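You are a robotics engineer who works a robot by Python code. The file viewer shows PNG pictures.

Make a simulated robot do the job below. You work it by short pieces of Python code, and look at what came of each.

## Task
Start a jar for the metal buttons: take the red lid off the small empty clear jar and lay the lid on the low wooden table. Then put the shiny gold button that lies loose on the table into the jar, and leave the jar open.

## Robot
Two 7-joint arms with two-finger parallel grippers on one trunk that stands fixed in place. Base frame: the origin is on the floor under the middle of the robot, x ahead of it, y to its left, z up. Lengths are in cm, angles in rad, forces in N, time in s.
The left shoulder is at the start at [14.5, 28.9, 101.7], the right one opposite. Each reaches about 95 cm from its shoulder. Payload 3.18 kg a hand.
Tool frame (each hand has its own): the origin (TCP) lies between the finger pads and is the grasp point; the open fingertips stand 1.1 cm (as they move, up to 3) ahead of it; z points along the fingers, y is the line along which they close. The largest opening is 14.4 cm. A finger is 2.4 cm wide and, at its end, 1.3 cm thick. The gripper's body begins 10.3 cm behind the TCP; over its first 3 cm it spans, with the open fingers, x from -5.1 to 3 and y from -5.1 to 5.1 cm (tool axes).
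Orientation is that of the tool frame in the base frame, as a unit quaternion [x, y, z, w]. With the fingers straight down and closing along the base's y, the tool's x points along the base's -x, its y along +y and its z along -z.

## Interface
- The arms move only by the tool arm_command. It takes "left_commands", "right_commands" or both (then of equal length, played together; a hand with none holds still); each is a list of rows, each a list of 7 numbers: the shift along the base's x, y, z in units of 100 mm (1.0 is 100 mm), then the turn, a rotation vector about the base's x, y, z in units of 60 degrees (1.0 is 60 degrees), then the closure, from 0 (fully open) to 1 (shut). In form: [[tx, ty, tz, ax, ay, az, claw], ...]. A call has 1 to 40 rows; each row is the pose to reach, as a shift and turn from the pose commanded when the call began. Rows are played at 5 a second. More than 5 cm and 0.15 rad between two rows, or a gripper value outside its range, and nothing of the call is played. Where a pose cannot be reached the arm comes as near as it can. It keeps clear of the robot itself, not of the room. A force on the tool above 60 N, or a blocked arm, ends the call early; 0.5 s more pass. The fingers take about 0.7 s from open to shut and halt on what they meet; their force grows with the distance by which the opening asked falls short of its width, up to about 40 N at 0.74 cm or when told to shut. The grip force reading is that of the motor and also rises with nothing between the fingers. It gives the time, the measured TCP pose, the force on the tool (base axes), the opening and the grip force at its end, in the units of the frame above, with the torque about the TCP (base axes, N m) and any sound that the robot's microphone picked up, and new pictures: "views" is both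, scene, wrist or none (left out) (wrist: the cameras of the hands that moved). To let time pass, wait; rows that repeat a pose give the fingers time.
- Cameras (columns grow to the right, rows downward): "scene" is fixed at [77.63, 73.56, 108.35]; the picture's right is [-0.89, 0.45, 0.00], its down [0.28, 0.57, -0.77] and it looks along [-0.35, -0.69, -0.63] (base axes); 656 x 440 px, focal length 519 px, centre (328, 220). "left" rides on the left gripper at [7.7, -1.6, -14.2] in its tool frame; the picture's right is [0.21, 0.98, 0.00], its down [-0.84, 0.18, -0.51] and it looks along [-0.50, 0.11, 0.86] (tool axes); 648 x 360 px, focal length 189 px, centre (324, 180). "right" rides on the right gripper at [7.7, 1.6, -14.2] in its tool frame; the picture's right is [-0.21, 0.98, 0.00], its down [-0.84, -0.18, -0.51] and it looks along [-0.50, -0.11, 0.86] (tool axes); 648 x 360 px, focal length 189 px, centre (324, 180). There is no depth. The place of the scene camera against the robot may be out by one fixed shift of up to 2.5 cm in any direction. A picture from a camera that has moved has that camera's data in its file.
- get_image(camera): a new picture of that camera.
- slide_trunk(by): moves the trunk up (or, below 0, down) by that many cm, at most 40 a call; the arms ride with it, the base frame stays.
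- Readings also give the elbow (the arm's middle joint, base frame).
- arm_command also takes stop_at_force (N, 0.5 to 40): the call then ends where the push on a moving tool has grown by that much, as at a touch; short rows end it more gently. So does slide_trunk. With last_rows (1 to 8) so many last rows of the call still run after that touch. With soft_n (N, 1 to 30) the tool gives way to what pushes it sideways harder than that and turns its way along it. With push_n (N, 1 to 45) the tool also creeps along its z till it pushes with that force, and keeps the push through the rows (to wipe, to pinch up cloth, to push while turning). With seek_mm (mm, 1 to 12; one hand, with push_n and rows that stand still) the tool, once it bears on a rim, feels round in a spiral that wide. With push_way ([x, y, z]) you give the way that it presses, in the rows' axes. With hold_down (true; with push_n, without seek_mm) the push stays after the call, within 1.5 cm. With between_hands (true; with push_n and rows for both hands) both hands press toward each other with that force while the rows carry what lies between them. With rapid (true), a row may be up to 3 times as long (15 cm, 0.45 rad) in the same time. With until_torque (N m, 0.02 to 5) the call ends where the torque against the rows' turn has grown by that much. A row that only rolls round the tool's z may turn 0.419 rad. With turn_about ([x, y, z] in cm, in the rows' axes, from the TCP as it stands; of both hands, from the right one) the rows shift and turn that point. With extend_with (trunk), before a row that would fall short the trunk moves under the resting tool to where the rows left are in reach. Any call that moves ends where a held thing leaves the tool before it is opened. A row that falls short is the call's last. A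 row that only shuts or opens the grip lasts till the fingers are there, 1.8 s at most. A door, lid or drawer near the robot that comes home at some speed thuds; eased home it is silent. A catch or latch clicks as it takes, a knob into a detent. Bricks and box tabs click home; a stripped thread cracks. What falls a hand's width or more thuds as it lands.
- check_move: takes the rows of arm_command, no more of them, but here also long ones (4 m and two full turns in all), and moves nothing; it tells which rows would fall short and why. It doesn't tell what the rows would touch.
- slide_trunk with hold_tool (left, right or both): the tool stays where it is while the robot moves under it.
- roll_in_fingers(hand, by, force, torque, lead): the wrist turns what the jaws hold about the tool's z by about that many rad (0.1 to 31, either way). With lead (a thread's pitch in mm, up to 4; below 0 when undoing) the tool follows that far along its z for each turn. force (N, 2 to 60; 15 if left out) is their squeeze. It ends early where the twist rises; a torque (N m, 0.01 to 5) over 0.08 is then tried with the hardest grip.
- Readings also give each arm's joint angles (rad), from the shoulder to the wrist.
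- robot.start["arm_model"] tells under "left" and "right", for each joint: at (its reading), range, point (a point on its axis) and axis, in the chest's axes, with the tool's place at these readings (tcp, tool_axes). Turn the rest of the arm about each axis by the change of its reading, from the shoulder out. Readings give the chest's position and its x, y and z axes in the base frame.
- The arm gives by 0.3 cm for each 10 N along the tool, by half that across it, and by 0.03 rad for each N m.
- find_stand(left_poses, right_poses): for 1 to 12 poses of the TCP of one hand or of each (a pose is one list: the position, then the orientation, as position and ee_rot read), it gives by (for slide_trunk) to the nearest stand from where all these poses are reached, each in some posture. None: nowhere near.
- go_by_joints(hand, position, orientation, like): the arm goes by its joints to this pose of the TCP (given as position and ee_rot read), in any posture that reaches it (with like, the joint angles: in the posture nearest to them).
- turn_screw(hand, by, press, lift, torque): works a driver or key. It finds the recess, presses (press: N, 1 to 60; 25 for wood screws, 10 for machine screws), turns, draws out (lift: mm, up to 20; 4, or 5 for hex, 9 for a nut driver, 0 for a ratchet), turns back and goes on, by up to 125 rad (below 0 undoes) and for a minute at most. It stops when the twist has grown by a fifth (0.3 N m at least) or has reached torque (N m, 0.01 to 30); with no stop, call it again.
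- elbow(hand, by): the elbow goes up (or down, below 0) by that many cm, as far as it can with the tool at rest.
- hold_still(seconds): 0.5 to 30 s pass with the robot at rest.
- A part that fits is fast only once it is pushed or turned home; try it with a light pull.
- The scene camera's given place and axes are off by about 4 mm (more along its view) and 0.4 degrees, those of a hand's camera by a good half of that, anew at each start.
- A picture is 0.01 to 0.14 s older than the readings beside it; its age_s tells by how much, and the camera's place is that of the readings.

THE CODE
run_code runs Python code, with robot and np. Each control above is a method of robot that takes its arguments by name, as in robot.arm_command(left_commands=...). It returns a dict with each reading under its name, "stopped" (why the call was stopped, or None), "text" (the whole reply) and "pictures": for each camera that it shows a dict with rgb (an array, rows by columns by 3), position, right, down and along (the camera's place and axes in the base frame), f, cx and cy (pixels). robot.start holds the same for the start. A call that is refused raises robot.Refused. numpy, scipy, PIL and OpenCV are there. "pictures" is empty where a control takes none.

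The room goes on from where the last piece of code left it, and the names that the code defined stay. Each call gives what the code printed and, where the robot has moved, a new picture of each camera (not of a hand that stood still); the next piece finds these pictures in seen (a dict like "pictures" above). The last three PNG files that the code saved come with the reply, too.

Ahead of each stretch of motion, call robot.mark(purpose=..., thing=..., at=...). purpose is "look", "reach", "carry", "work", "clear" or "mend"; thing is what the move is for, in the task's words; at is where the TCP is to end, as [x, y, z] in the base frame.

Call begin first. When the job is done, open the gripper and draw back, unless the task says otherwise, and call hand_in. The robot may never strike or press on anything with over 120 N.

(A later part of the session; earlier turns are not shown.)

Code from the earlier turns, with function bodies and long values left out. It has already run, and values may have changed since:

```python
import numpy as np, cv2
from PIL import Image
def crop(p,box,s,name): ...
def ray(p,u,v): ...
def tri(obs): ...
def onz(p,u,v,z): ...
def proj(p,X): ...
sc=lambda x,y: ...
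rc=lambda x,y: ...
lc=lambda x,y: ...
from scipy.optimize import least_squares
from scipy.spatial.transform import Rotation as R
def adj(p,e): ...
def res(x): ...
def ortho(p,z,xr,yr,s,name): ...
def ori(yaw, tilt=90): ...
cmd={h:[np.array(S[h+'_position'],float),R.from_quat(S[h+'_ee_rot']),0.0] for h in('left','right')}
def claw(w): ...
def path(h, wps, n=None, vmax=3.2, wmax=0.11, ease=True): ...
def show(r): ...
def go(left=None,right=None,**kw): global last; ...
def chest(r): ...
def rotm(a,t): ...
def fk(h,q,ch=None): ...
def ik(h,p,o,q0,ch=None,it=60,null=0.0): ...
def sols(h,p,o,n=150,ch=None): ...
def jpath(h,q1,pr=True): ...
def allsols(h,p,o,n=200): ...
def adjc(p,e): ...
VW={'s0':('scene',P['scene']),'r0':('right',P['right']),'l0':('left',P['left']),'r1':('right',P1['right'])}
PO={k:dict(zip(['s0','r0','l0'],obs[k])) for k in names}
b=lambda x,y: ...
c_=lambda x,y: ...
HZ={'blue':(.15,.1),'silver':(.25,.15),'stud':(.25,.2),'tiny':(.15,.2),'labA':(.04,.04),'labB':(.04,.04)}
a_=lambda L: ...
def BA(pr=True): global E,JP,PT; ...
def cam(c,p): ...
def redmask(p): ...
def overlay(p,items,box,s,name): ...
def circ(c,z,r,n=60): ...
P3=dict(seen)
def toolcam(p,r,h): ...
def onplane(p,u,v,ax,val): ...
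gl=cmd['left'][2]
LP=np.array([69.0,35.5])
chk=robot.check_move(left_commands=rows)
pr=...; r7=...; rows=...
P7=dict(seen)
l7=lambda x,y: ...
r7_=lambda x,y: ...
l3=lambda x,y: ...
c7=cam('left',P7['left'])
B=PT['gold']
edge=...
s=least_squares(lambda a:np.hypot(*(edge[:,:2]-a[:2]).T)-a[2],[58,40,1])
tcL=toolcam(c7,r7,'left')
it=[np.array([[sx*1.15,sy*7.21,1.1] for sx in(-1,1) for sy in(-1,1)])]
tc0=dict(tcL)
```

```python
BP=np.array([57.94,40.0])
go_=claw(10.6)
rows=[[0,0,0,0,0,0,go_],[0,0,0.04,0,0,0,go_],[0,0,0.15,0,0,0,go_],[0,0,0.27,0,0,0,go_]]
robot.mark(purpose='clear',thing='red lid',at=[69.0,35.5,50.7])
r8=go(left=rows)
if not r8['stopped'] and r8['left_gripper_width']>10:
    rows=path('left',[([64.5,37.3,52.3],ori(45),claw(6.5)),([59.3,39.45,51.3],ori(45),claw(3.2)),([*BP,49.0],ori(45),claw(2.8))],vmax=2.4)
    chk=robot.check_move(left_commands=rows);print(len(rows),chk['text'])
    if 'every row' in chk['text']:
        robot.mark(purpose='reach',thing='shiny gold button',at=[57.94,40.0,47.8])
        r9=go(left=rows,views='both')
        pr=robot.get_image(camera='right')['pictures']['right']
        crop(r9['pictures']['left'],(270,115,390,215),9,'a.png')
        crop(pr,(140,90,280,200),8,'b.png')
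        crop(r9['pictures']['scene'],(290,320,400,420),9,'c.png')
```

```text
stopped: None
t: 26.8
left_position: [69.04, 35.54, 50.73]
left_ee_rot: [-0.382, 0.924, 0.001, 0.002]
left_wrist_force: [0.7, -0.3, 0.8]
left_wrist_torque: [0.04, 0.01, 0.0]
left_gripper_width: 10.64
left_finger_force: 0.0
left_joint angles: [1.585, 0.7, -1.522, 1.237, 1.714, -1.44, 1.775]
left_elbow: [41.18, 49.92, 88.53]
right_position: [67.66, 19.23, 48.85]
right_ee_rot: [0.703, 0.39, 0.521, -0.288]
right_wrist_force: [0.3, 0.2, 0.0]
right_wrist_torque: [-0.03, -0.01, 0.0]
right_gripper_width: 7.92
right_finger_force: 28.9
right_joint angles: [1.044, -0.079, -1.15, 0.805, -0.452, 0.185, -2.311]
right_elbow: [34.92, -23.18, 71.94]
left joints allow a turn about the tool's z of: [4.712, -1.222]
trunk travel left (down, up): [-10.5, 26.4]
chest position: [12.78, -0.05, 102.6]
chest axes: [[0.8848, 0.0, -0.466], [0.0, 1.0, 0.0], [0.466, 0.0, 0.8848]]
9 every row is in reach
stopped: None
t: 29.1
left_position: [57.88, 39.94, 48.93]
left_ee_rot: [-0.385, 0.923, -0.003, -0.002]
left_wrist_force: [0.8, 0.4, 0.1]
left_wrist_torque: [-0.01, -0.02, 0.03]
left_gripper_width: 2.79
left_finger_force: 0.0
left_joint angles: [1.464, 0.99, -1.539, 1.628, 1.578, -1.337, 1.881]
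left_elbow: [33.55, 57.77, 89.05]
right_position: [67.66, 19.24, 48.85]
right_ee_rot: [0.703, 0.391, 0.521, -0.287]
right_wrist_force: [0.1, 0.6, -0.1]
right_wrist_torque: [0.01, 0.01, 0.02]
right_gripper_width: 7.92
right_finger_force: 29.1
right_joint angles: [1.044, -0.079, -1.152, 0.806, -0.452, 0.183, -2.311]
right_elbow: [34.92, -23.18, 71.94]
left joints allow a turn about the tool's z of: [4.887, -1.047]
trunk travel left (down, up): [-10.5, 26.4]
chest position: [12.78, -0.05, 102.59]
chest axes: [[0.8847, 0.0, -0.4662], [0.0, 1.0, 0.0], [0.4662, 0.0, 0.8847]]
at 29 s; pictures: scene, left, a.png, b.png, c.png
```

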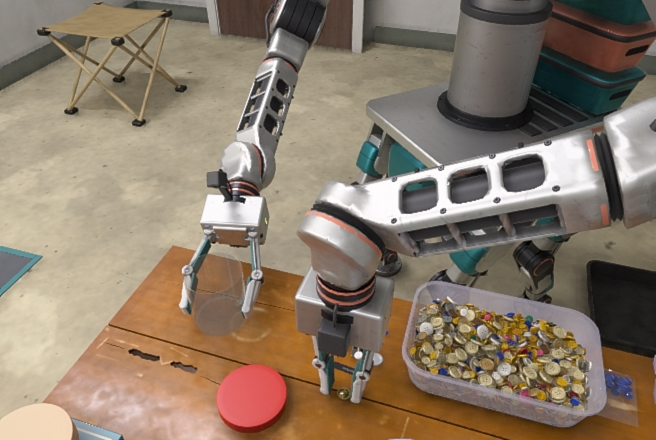

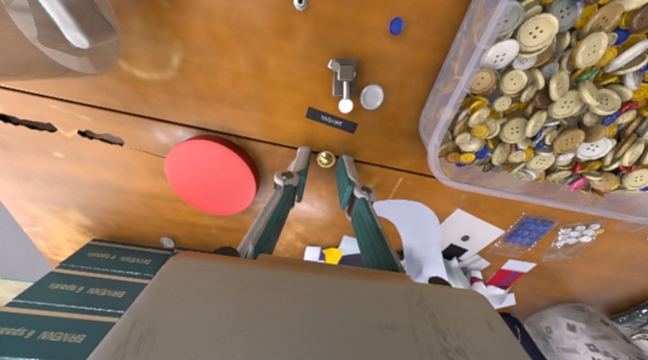

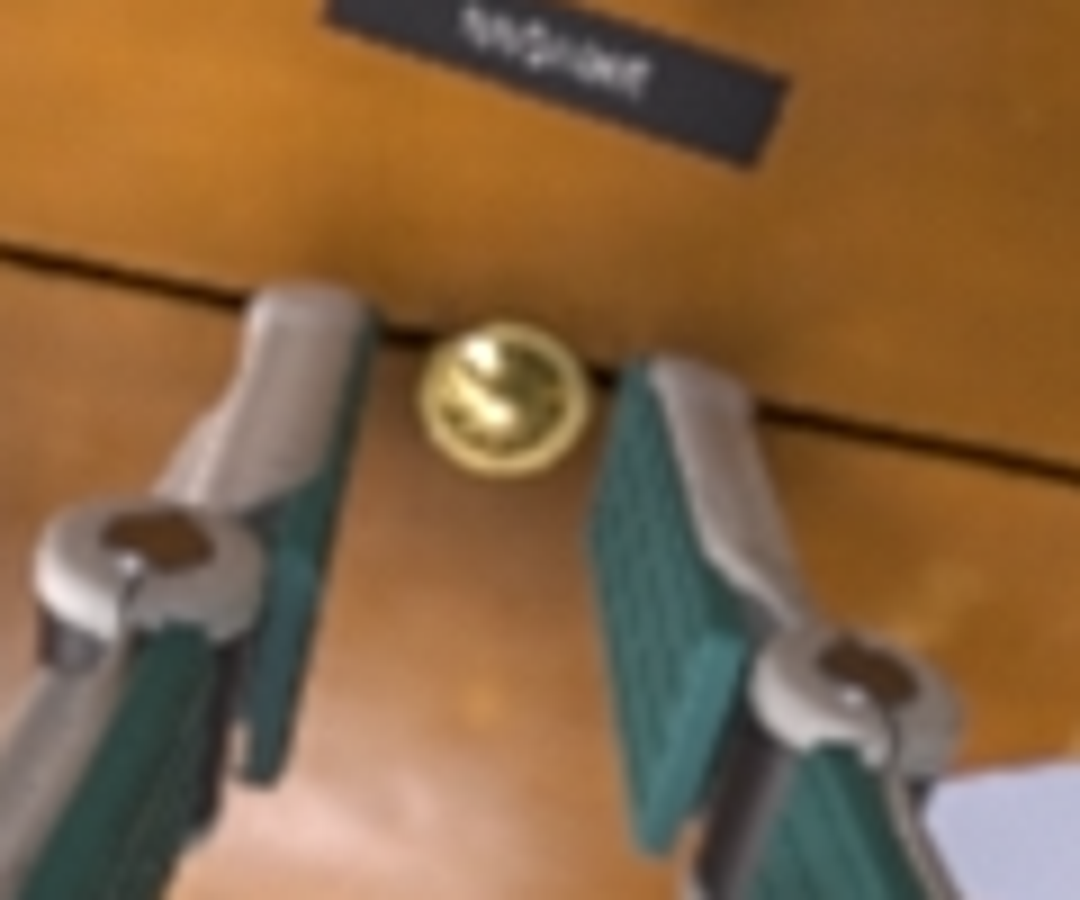

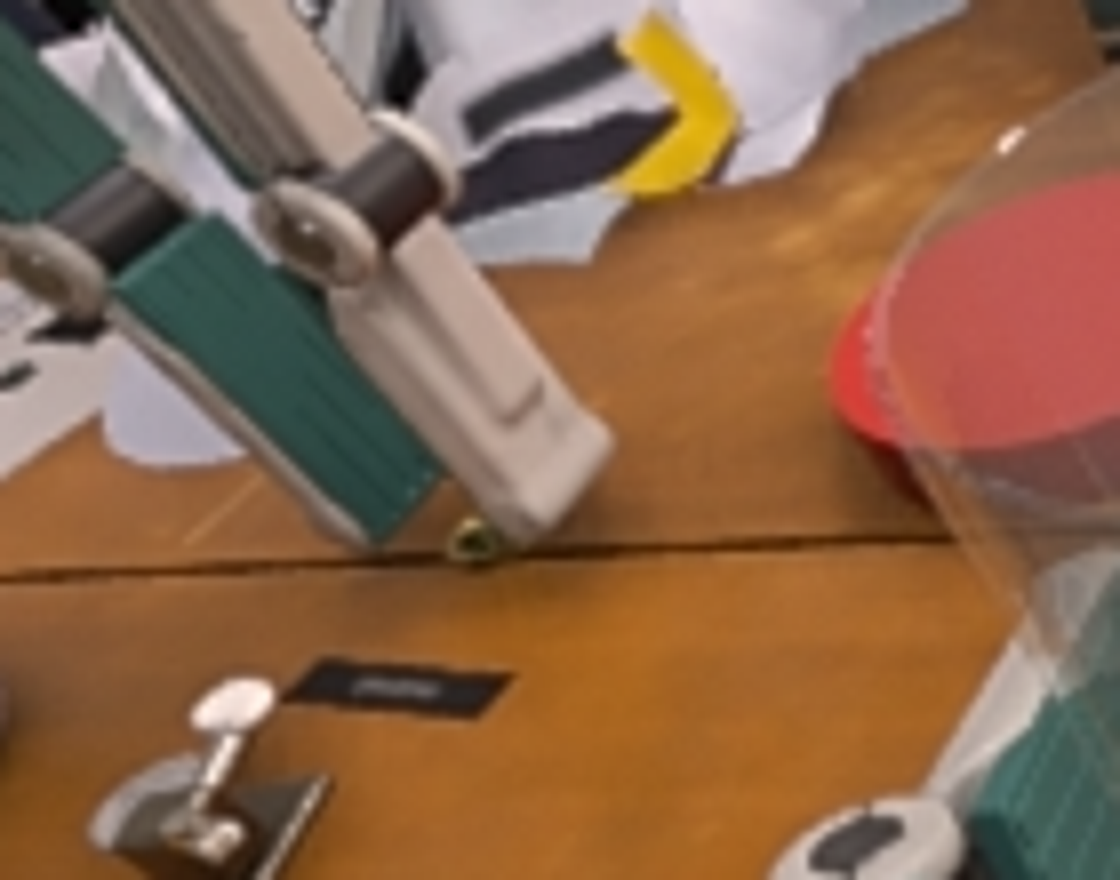

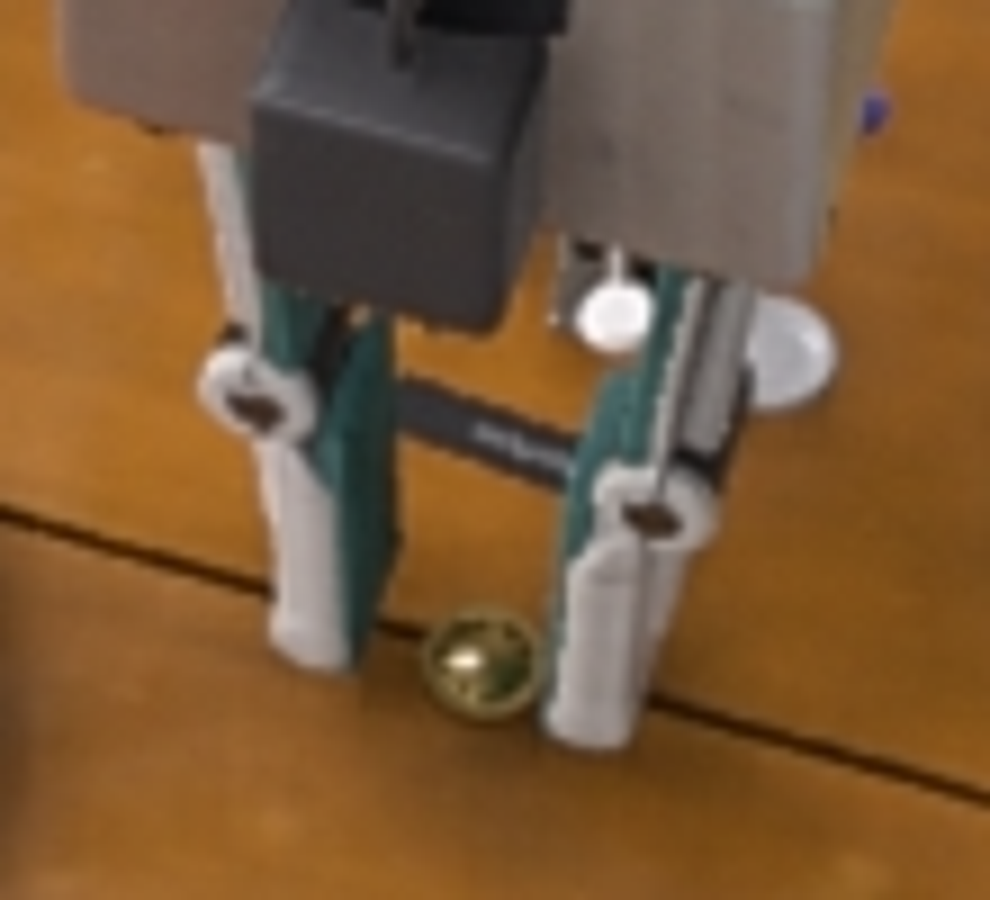

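```python
P9=dict(seen)
c9=cam('left',P9['left']);tcL=toolcam(c9,r9,'left')
Bw=onz(c9,270+505/9,115+399/9,45.18);print('button',Bw,'in tool',R.from_quat(r9['left_ee_rot']).inv().apply(Bw-r9['left_position']))
for x_,y_,px in[(383,315,1.1),(627,367,1.1),(584,530,-1.1)]:print(onplane(tcL,270+x_/9,115+y_/9,0,px),onplane(tcL,270+x_/9,115+y_/9,2,2.85))
print('hinges',[onplane(tcL,270+x_/9,115+y_/9,0,1.2) for x_,y_ in[(158,537),(867,672)]])
d=np.r_[Bw[:2]-np.array(r9['left_position'])[:2]];print(d)
if np.linalg.norm(d)<0.4:
    g=cmd['left'][2]
    rows=[[d[0]/10,d[1]/10,-z/10,0,0,0,g] for z in (.35,.65,.85,1.0,1.12,1.24,1.36,1.48,1.6,1.72)]
    r10=go(left=rows,stop_at_force=3,views='both')
    pr=robot.get_image(camera='right')['pictures']['right']
    crop(r10['pictures']['left'],(270,115,390,215),9,'a.png')
    crop(pr,(140,90,280,200),8,'b.png')
    crop(r10['pictures']['scene'],(290,320,400,420),9,'c.png')
```

```text
button [57.853 39.954 45.18 ] in tool [-0.013  0.043  3.75 ]
[ 1.1   -1.524  2.761] [ 1.064 -1.522  2.85 ]
[1.1   1.118 2.668] [1.026 1.15  2.85 ]
[-1.1    1.202  3.012] [-1.015  1.173  2.85 ]
hinges [array([ 1.2  , -2.988, -2.758]), array([ 1.2  ,  2.648, -2.843])]
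[-0.027  0.014]
stopped: stopped in row 8 (left hand): the force on the tool changed by as much as was asked; the commanded pose now lies on the row's line, as far along as the tool got
t: 31.2
left_position: [57.77, 40.03, 47.93]
left_ee_rot: [-0.385, 0.923, -0.002, -0.002]
left_wrist_force: [-0.5, 0.6, 1.0]
left_wrist_torque: [-0.03, 0.05, 0.02]
left_gripper_width: 2.79
left_finger_force: 0.0
left_joint angles: [1.449, 0.981, -1.539, 1.607, 1.564, -1.318, 1.868]
left_elbow: [33.38, 57.29, 88.61]
right_position: [67.64, 19.25, 48.85]
right_ee_rot: [0.703, 0.39, 0.521, -0.288]
right_wrist_force: [-0.7, -0.5, 0.6]
right_wrist_torque: [0.03, 0.01, 0.02]
right_gripper_width: 7.92
right_finger_force: 29.5
right_joint angles: [1.044, -0.079, -1.152, 0.806, -0.452, 0.183, -2.311]
right_elbow: [34.92, -23.18, 71.94]
left joints allow a turn about the tool's z of: [4.887, -1.047]
trunk travel left (down, up): [-10.5, 26.4]
chest position: [12.78, -0.05, 102.59]
chest axes: [[0.8847, 0.0, -0.4663], [0.0, 1.0, 0.0], [0.4663, 0.0, 0.8847]]
stopped in row 8 (left hand): the force on the tool changed by as much as was asked; the commanded pose now lies on the row's line, as far along as the tool got
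at 31 s; pictures: scene, left, a.png, b.png, c.png
```

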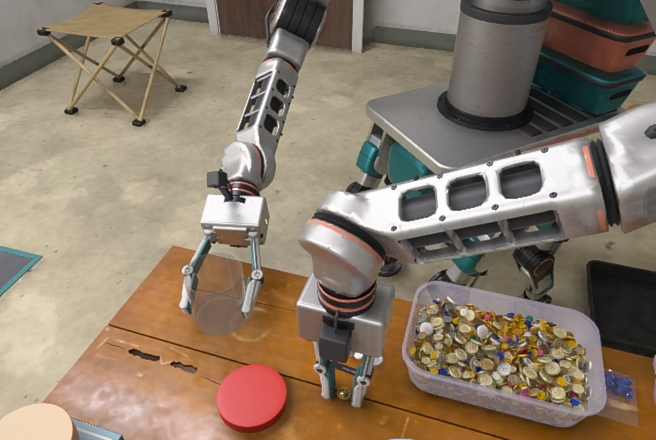

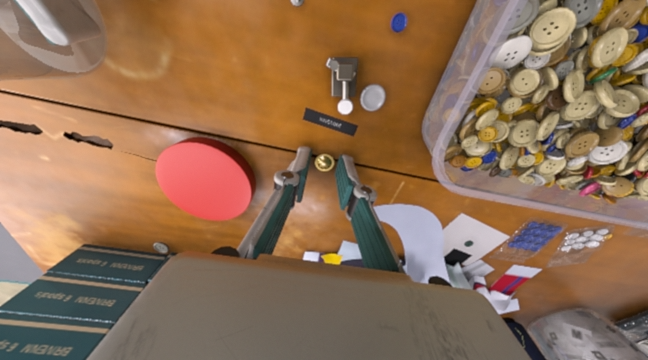

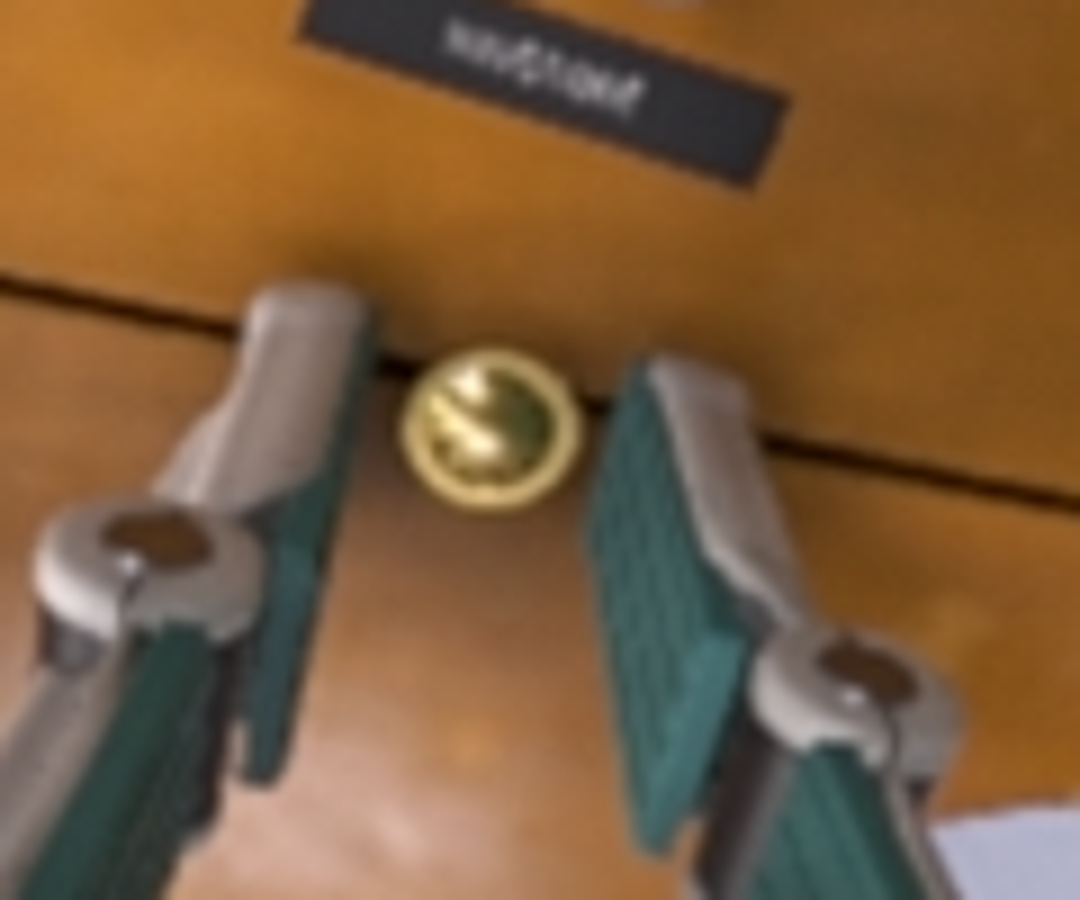

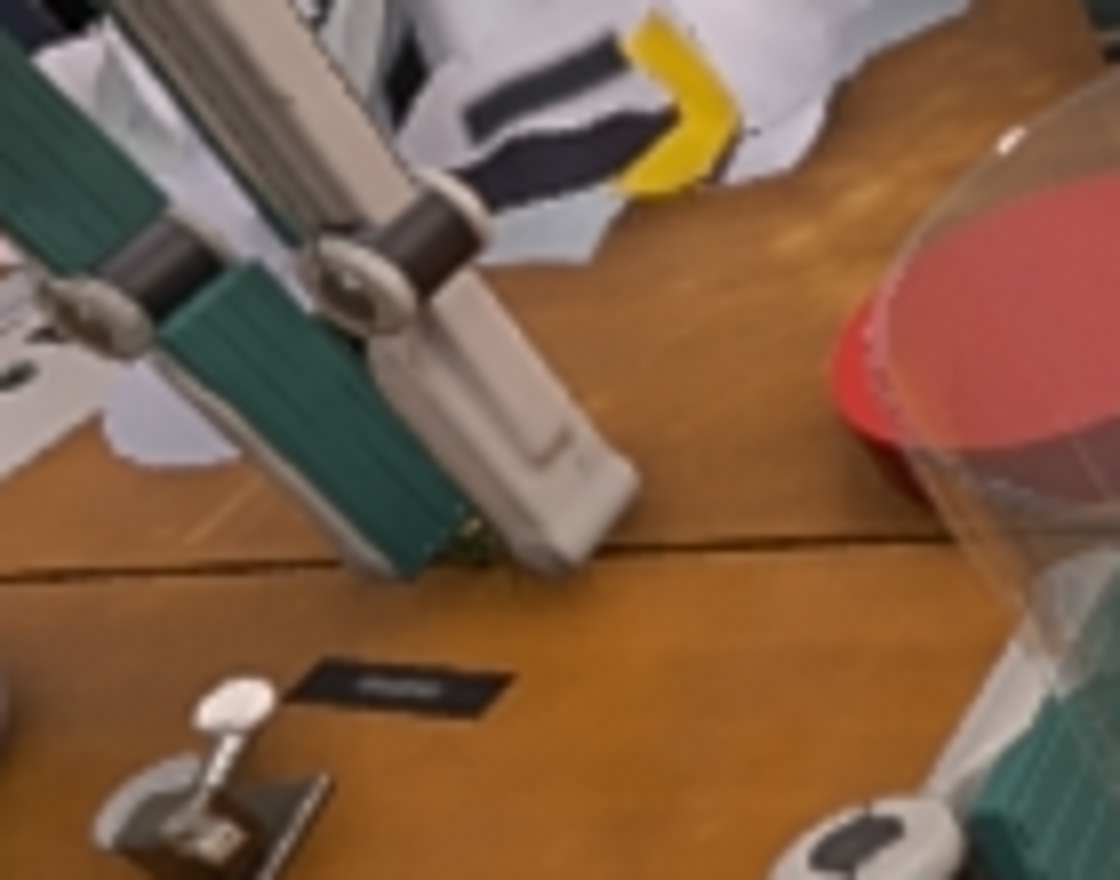

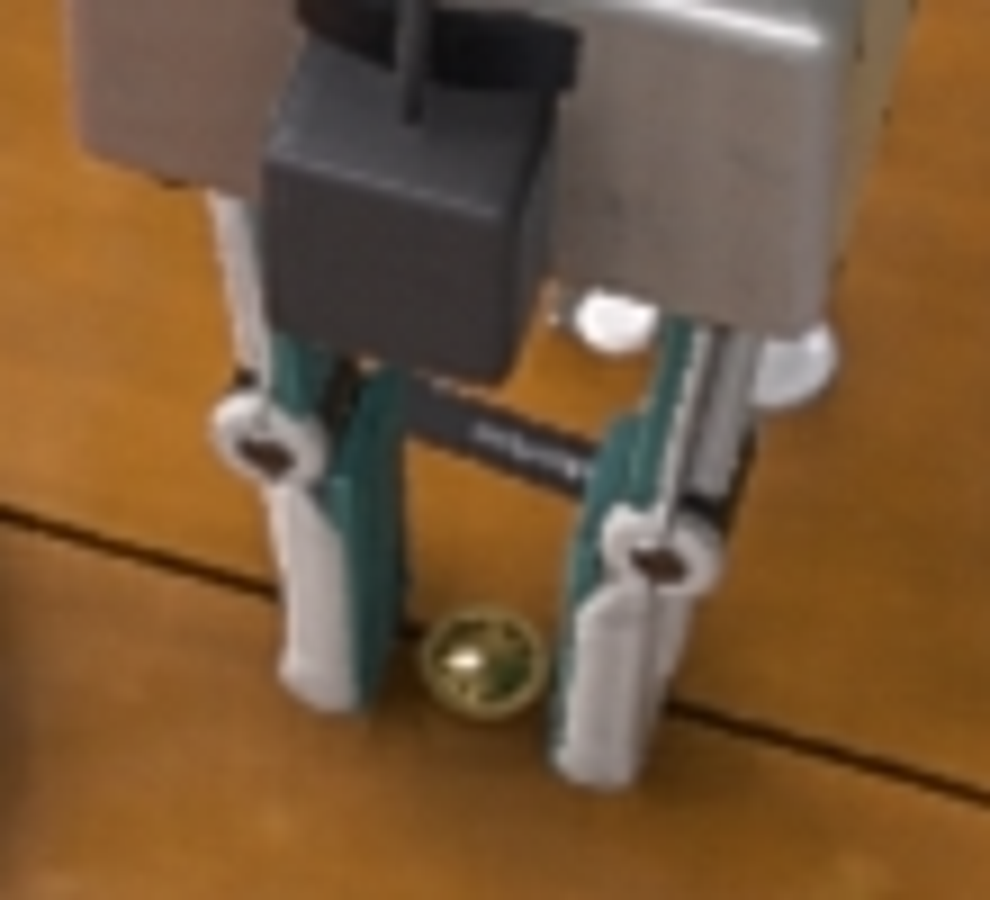

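```python
rows=[[0,0,0,0,0,0,claw(2.3)],[0,0,-0.004,0,0,0,claw(1.5)]]
r11=go(left=rows,views='both')
pr=robot.get_image(camera='right')['pictures']['right']
crop(r11['pictures']['left'],(270,115,390,215),8,'a.png')
crop(pr,(235,70,395,245),6,'b.png')
crop(r11['pictures']['scene'],(170,230,280,345),9,'c.png')
```

```text
stopped: None
t: 32.4
left_position: [57.91, 40.11, 47.96]
left_ee_rot: [-0.386, 0.923, -0.002, -0.002]
left_wrist_force: [-0.6, 0.2, 1.6]
left_wrist_torque: [0.01, 0.03, 0.05]
left_gripper_width: 1.93
left_finger_force: 15.0
left_joint angles: [1.449, 0.977, -1.538, 1.602, 1.566, -1.319, 1.864]
left_elbow: [33.81, 57.01, 88.68]
right_position: [67.67, 19.22, 48.85]
right_ee_rot: [0.703, 0.391, 0.521, -0.287]
right_wrist_force: [0.0, 0.0, -0.7]
right_wrist_torque: [0.0, 0.01, -0.01]
right_gripper_width: 7.92
right_finger_force: 29.0
right_joint angles: [1.044, -0.079, -1.15, 0.805, -0.452, 0.183, -2.311]
right_elbow: [34.92, -23.18, 71.94]
left joints allow a turn about the tool's z of: [4.887, -1.047]
trunk travel left (down, up): [-10.5, 26.4]
chest position: [12.77, -0.06, 102.6]
chest axes: [[0.8848, 0.0, -0.4659], [0.0, 1.0, 0.0001], [0.4659, -0.0001, 0.8848]]
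at 32 s; pictures: scene, left, a.png, b.png, c.png
```

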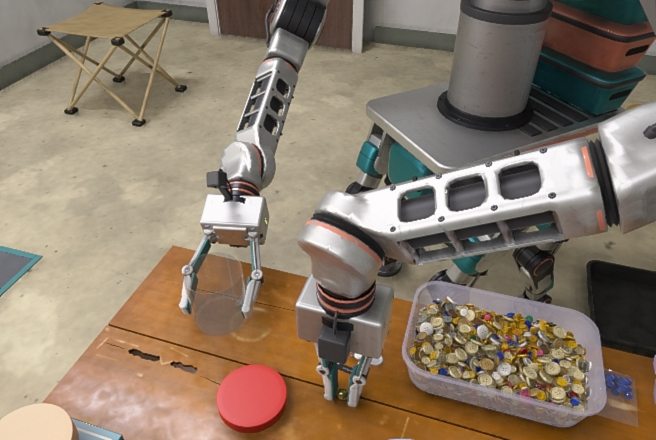

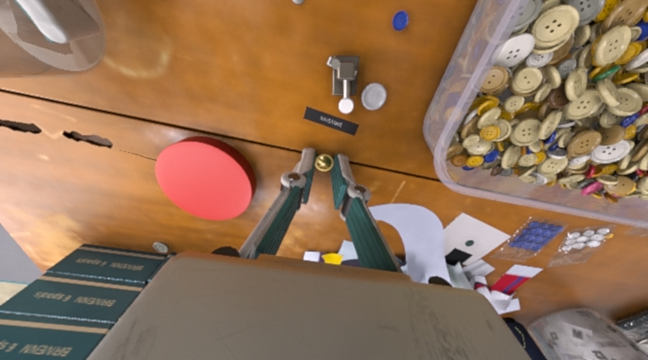

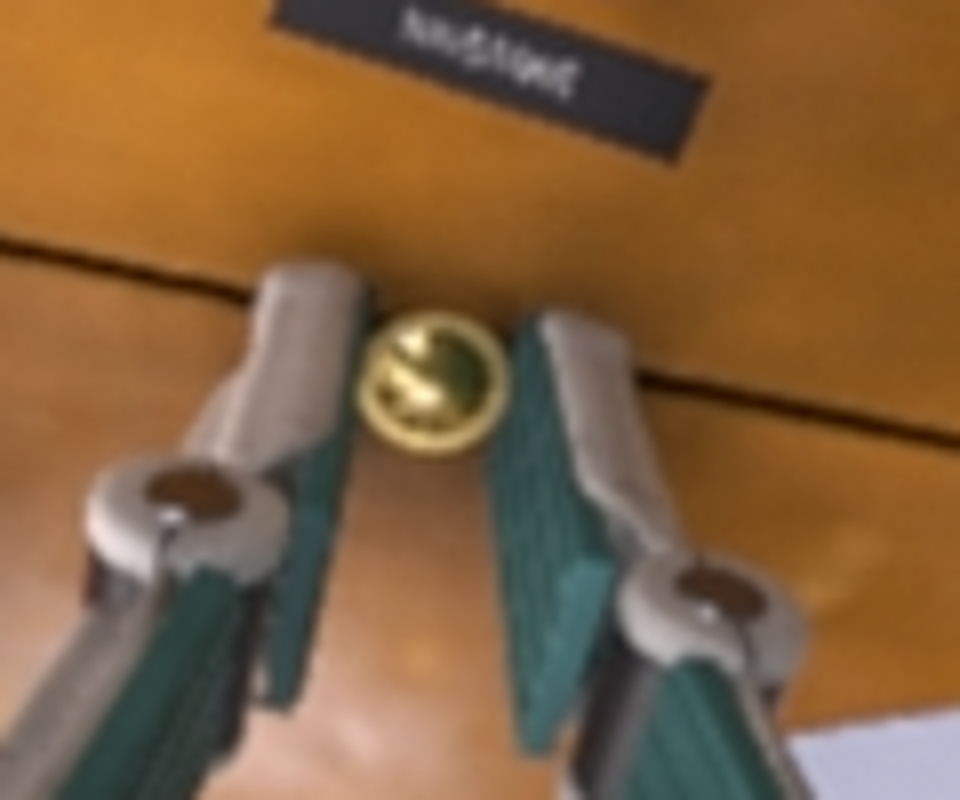

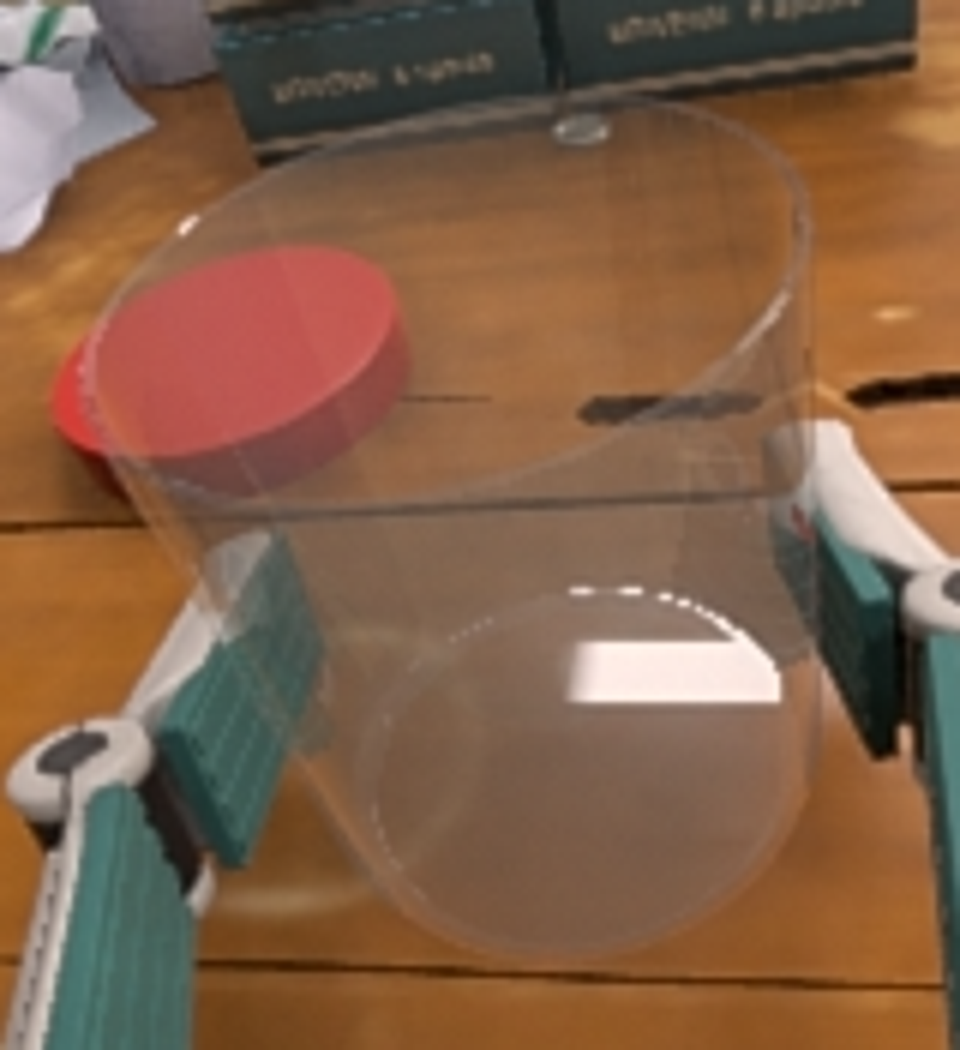

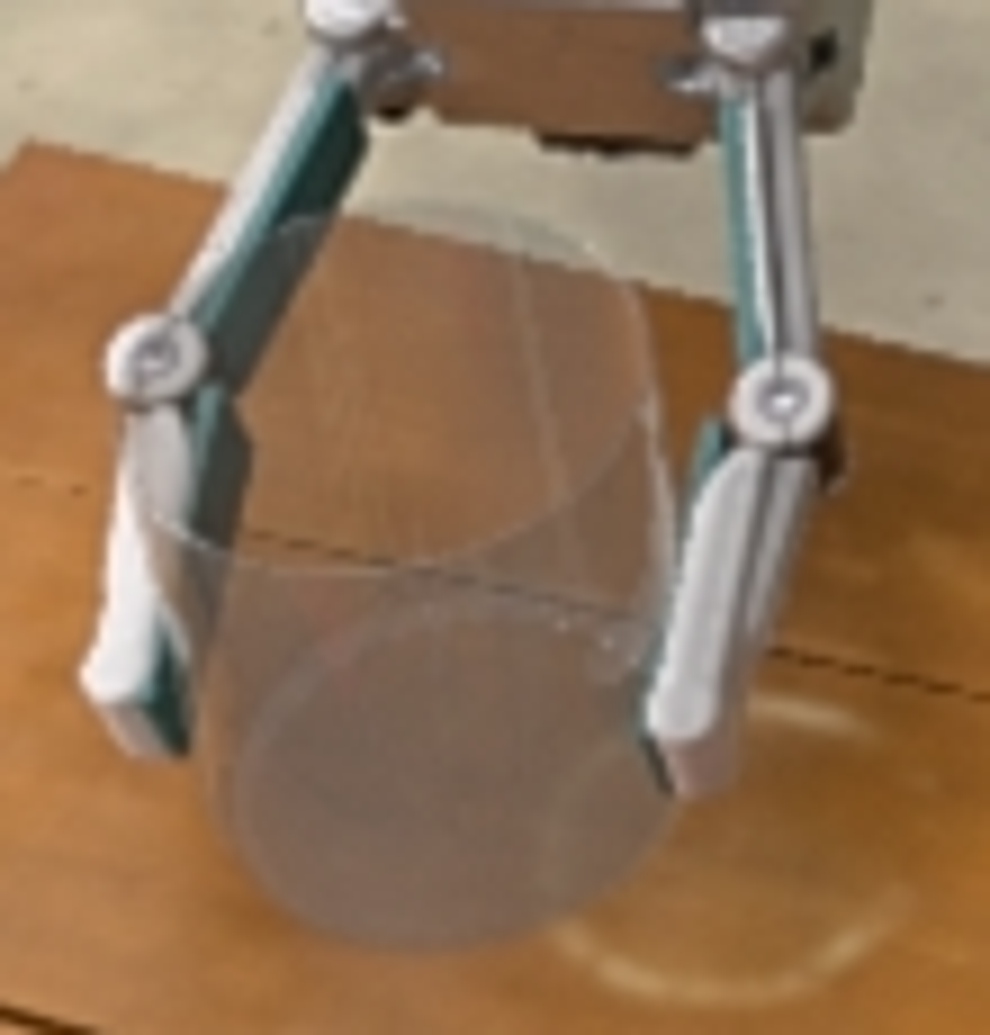

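```python
g=cmd['left'][2];p0=cmd['left'][0]
wps=[([p0[0]+0.2,p0[1]-0.3,52],ori(44),g),([61.5,33,59.5],ori(33),g),([66.5,23.2,61.2],ori(19),g),([68.27,19.75,59.5],ori(15),g)]
rows=path('left',wps,vmax=2.6)
for w in rows: print((p0+np.array(w[:3])*10).round(1))
chk=robot.check_move(left_commands=path('left',wps+[([68.27,19.75,50],ori(15),g)]));print(len(rows),chk['text'])
if 'every row' in chk['text']:
    robot.mark(purpose='carry',thing='shiny gold button',at=[68.3,19.75,51.0])
    r12=go(left=rows,views='both')
    pr=robot.get_image(camera='right')['pictures']['right']
    crop(r12['pictures']['left'],(255,85,395,225),8,'a.png')
    crop(pr,(200,0,420,245),5,'b.png')
    crop(r12['pictures']['scene'],(150,190,290,345),7,'c.png')
```

```text
[57.8 40.  48.2]
[57.8 40.  49.2]
[57.9 39.9 50.7]
[58.  39.6 52.6]
[58.5 38.7 54.6]
[59.3 37.2 56.5]
[60.2 35.5 58.1]
[61.2 33.6 59.2]
[62.1 31.9 59.8]
[63.1 30.  60.4]
[64.1 27.9 60.8]
[65.2 25.8 61.1]
[66.2 23.7 61.2]
[67.1 22.  60.9]
[67.8 20.7 60.2]
[68.1 20.  59.7]
[68.3 19.8 59.5]
17 every row is in reach
stopped: stopped in row 9 (left hand): the held thing left the tool; the commanded pose is now the measured one
t: 34.3
left_position: [61.25, 33.82, 59.22]
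left_ee_rot: [-0.29, 0.957, 0.001, 0.001]
left_wrist_force: [-1.1, 0.2, 0.0]
left_wrist_torque: [0.02, 0.01, 0.0]
left_gripper_width: 1.47
left_finger_force: 0.1
left_joint angles: [1.646, 0.918, -1.499, 1.731, 1.766, -1.627, 1.911]
left_elbow: [37.34, 55.58, 92.3]
right_position: [67.64, 19.26, 48.85]
right_ee_rot: [0.702, 0.391, 0.521, -0.288]
right_wrist_force: [0.3, -1.2, -0.4]
right_wrist_torque: [0.0, -0.01, -0.01]
right_gripper_width: 7.92
right_finger_force: 30.0
right_joint angles: [1.044, -0.079, -1.152, 0.806, -0.452, 0.183, -2.311]
right_elbow: [34.92, -23.18, 71.94]
left joints allow a turn about the tool's z of: [4.887, -1.047]
trunk travel left (down, up): [-10.5, 26.4]
chest position: [12.78, -0.05, 102.59]
chest axes: [[0.8847, 0.0002, -0.4662], [-0.0001, 1.0, 0.0001], [0.4662, 0.0, 0.8847]]
stopped in row 9 (left hand): the held thing left the tool; the commanded pose is now the measured one
at 34 s; pictures: scene, left, a.png, b.png, c.png
```

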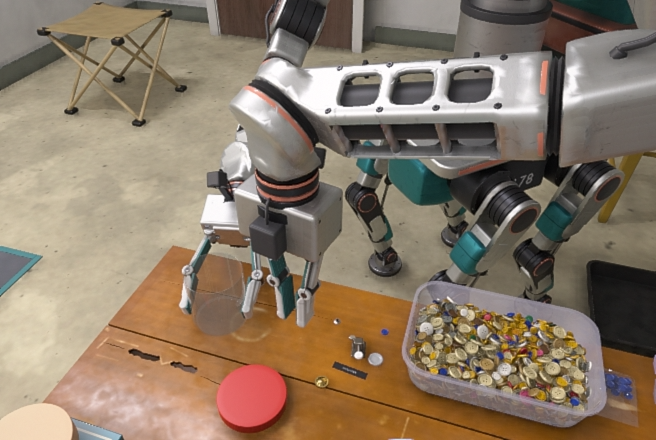

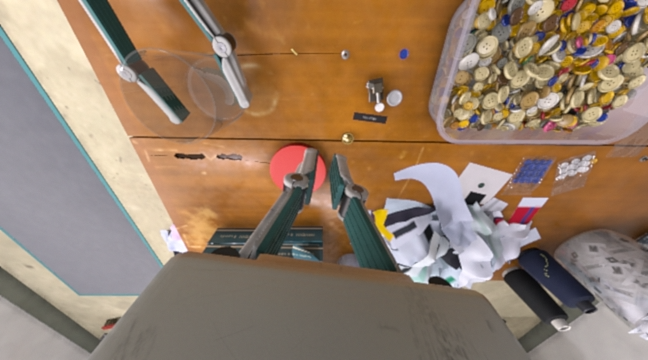

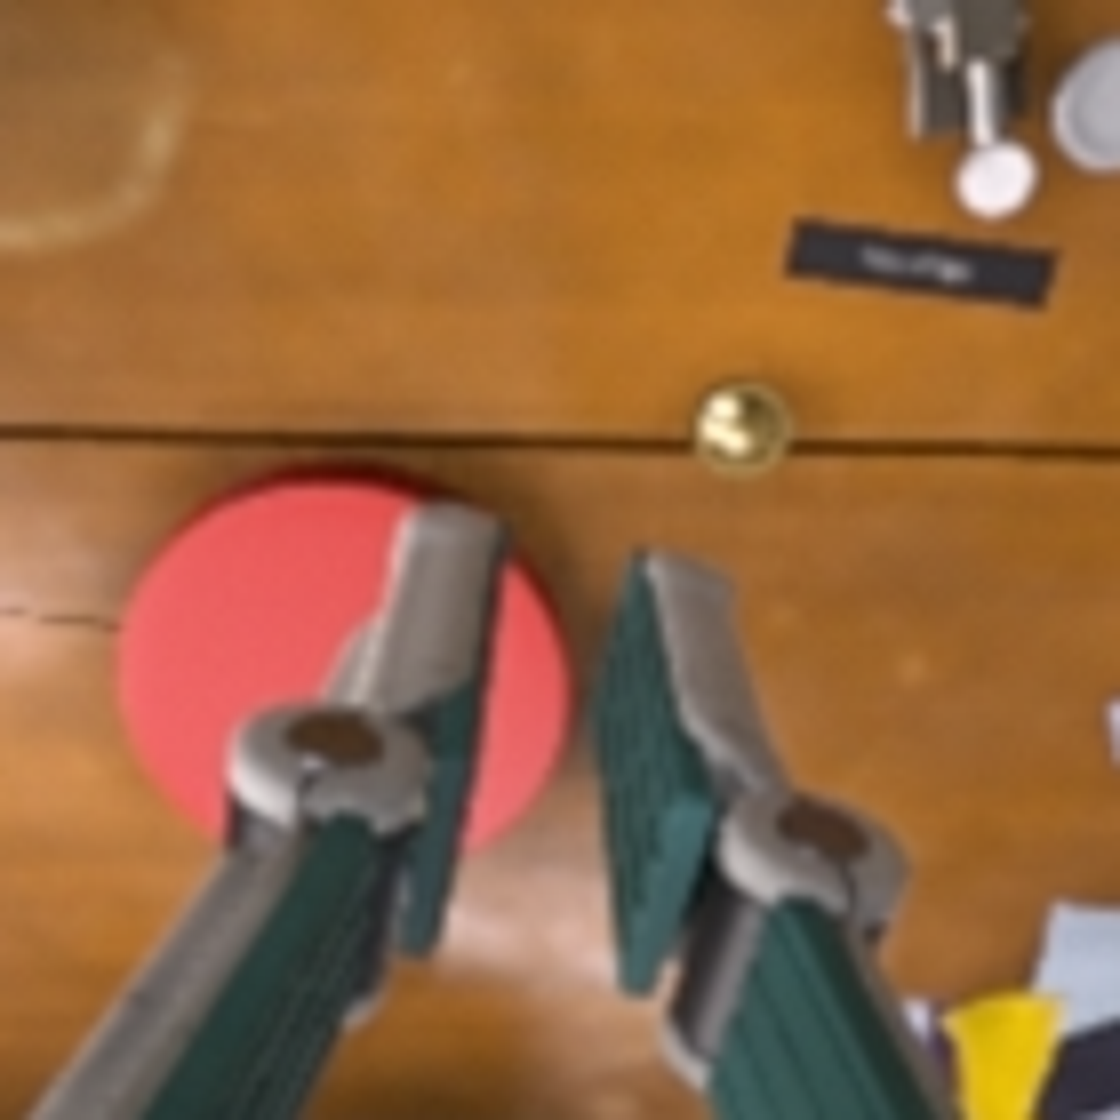

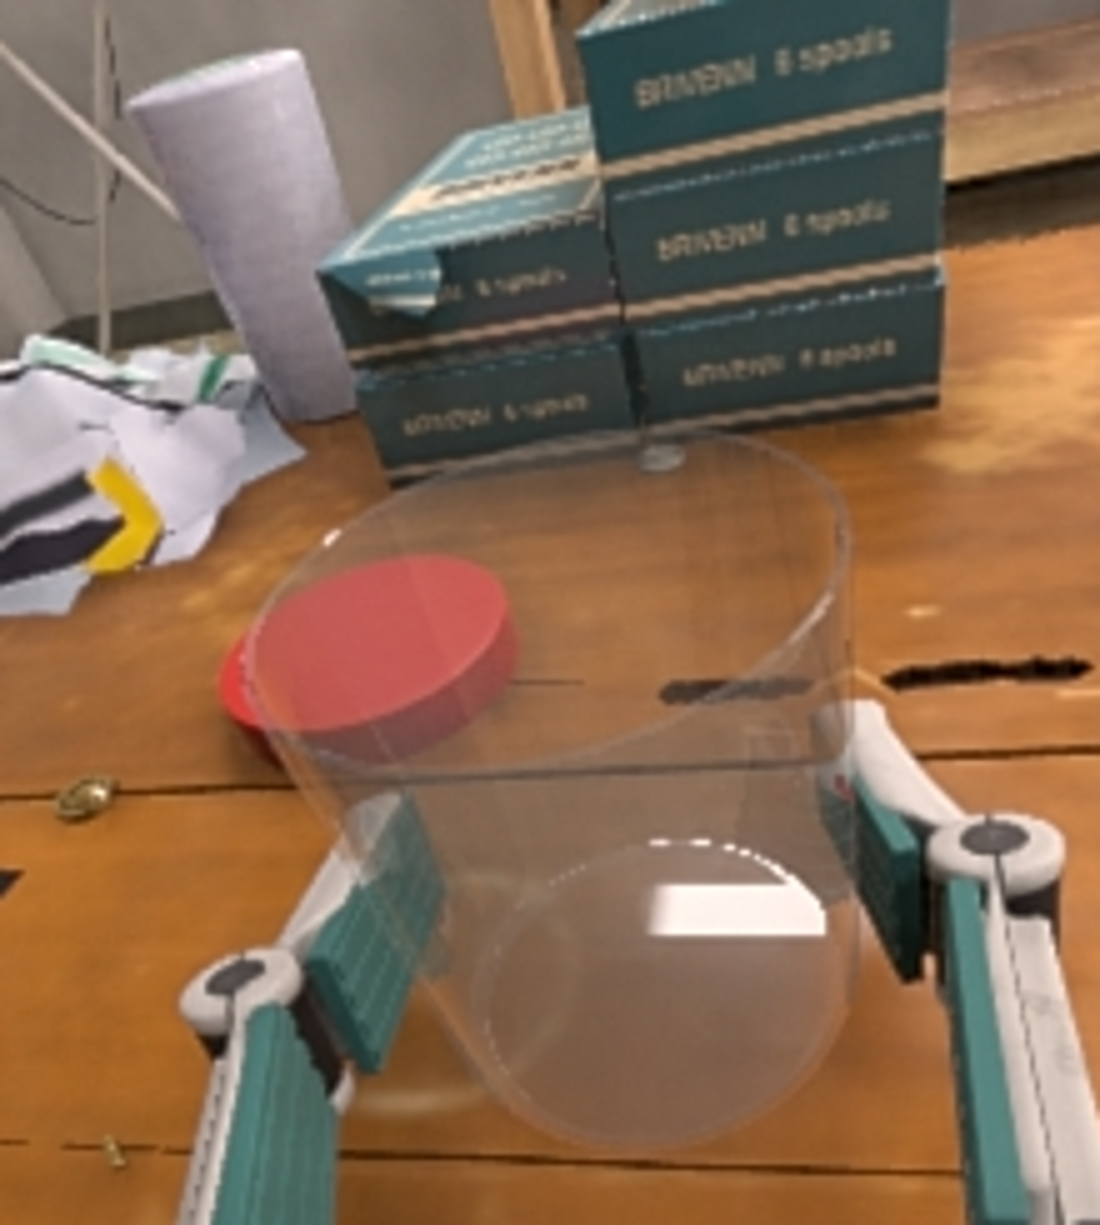

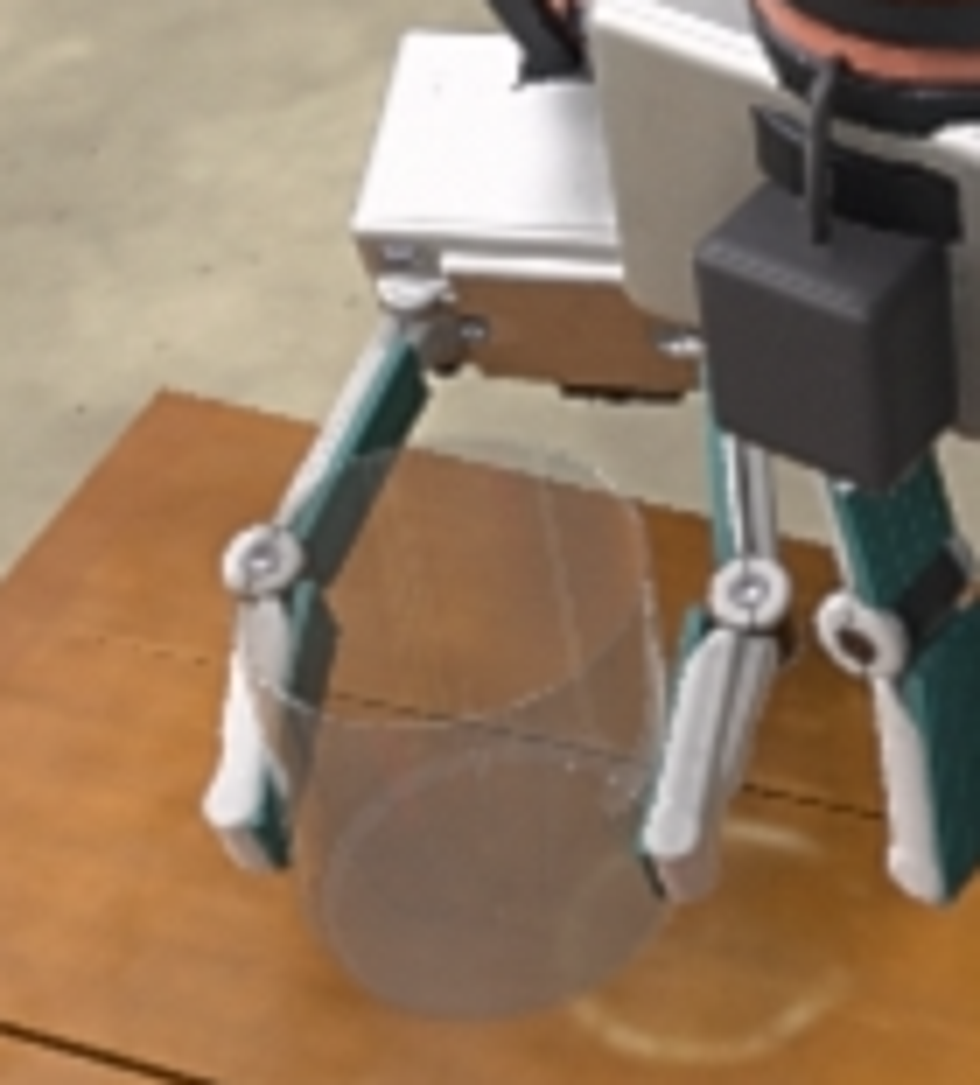

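```python
P12=dict(seen);P12['right']=pr
def relpose(pa,pb,z=44.92):
    # pose of camera b from table features seen in a
    ga=cv2.cvtColor(np.asarray(pa['rgb']).astype(np.uint8),cv2.COLOR_RGB2GRAY).astype(np.float32);gb=cv2.cvtColor(np.asarray(pb['rgb']).astype(np.uint8),cv2.COLOR_RGB2GRAY).astype(np.float32)
    hp=lambda g:cv2.GaussianBlur(np.log(g+10),(0,0),1.0)-cv2.GaussianBlur(np.log(g+10),(0,0),4)
    ga,gb=hp(ga),hp(gb)
    m=np.zeros(ga.shape,bool);m[100:140,298:365]=1;m[82:115,358:390]=1;m[8:38,385:412]=1;m[88:150,4:150]=1;m[110:150,240:292]=1;m[160:200,385:430]=1;m[205:255,440:500]=1;m[25:85,112:175]=1
    v,u=np.nonzero(m);ca=cam('left',pa);X=np.array([onz(ca,a+.5,b+.5,z) for a,b in zip(u,v)])
    from scipy.ndimage import map_coordinates
    def f(e):
        uv=proj(adj(ca,e),X)-.5
        return map_coordinates(gb,[uv[:,1],uv[:,0]],order=1,mode='nearest')-ga[v,u]
    e0=np.r_[np.array(pb['position'])-pa['position'],0,0,0]+1e-3
    s=least_squares(f,e0,x_scale=[1,1,1,.05,.05,.05],loss='soft_l1',f_scale=0.03)
    return s.x,np.std(s.fun),np.std(ga[v,u])
print('10->11',relpose(r10['pictures']['left'],r11['pictures']['left']))
print('10->9',relpose(r10['pictures']['left'],r9['pictures']['left']))
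def stack(c,n=10):
    L=[robot.get_image(camera=c)['pictures'][c] for i in range(n)];p=dict(L[0]);p['rgb']=np.mean([np.asarray(l['rgb'],float) for l in L],0);return p
sr=stack('right');ss=stack('scene');sl=stack('left')
ims=[Image.fromarray(np.asarray(p['rgb']).astype(np.uint8)).crop((270,140,380,220)).resize((770,560),Image.LANCZOS) for p in(r10['pictures']['left'],r11['pictures']['left'],sl)]
W=Image.new('RGB',(1540,1120));[W.paste(im,((i%2)*770,(i//2)*560)) for i,im in enumerate(ims)];W.save('a.png')
crop(sr,(203,148,231,171),36,'b.png');crop(ss,(308,370,336,396),32,'c.png')
```

```text
10->11 (array([ 0.124,  0.031, -0.027,  0.001,  0.001,  0.   ]), np.float32(0.012630732), np.float32(0.14289077))
10->9 (array([ 0.094, -0.102,  0.962, -0.001,  0.   , -0.001]), np.float32(0.018610064), np.float32(0.14289077))
at 34 s; pictures: a.png, b.png, c.png
```

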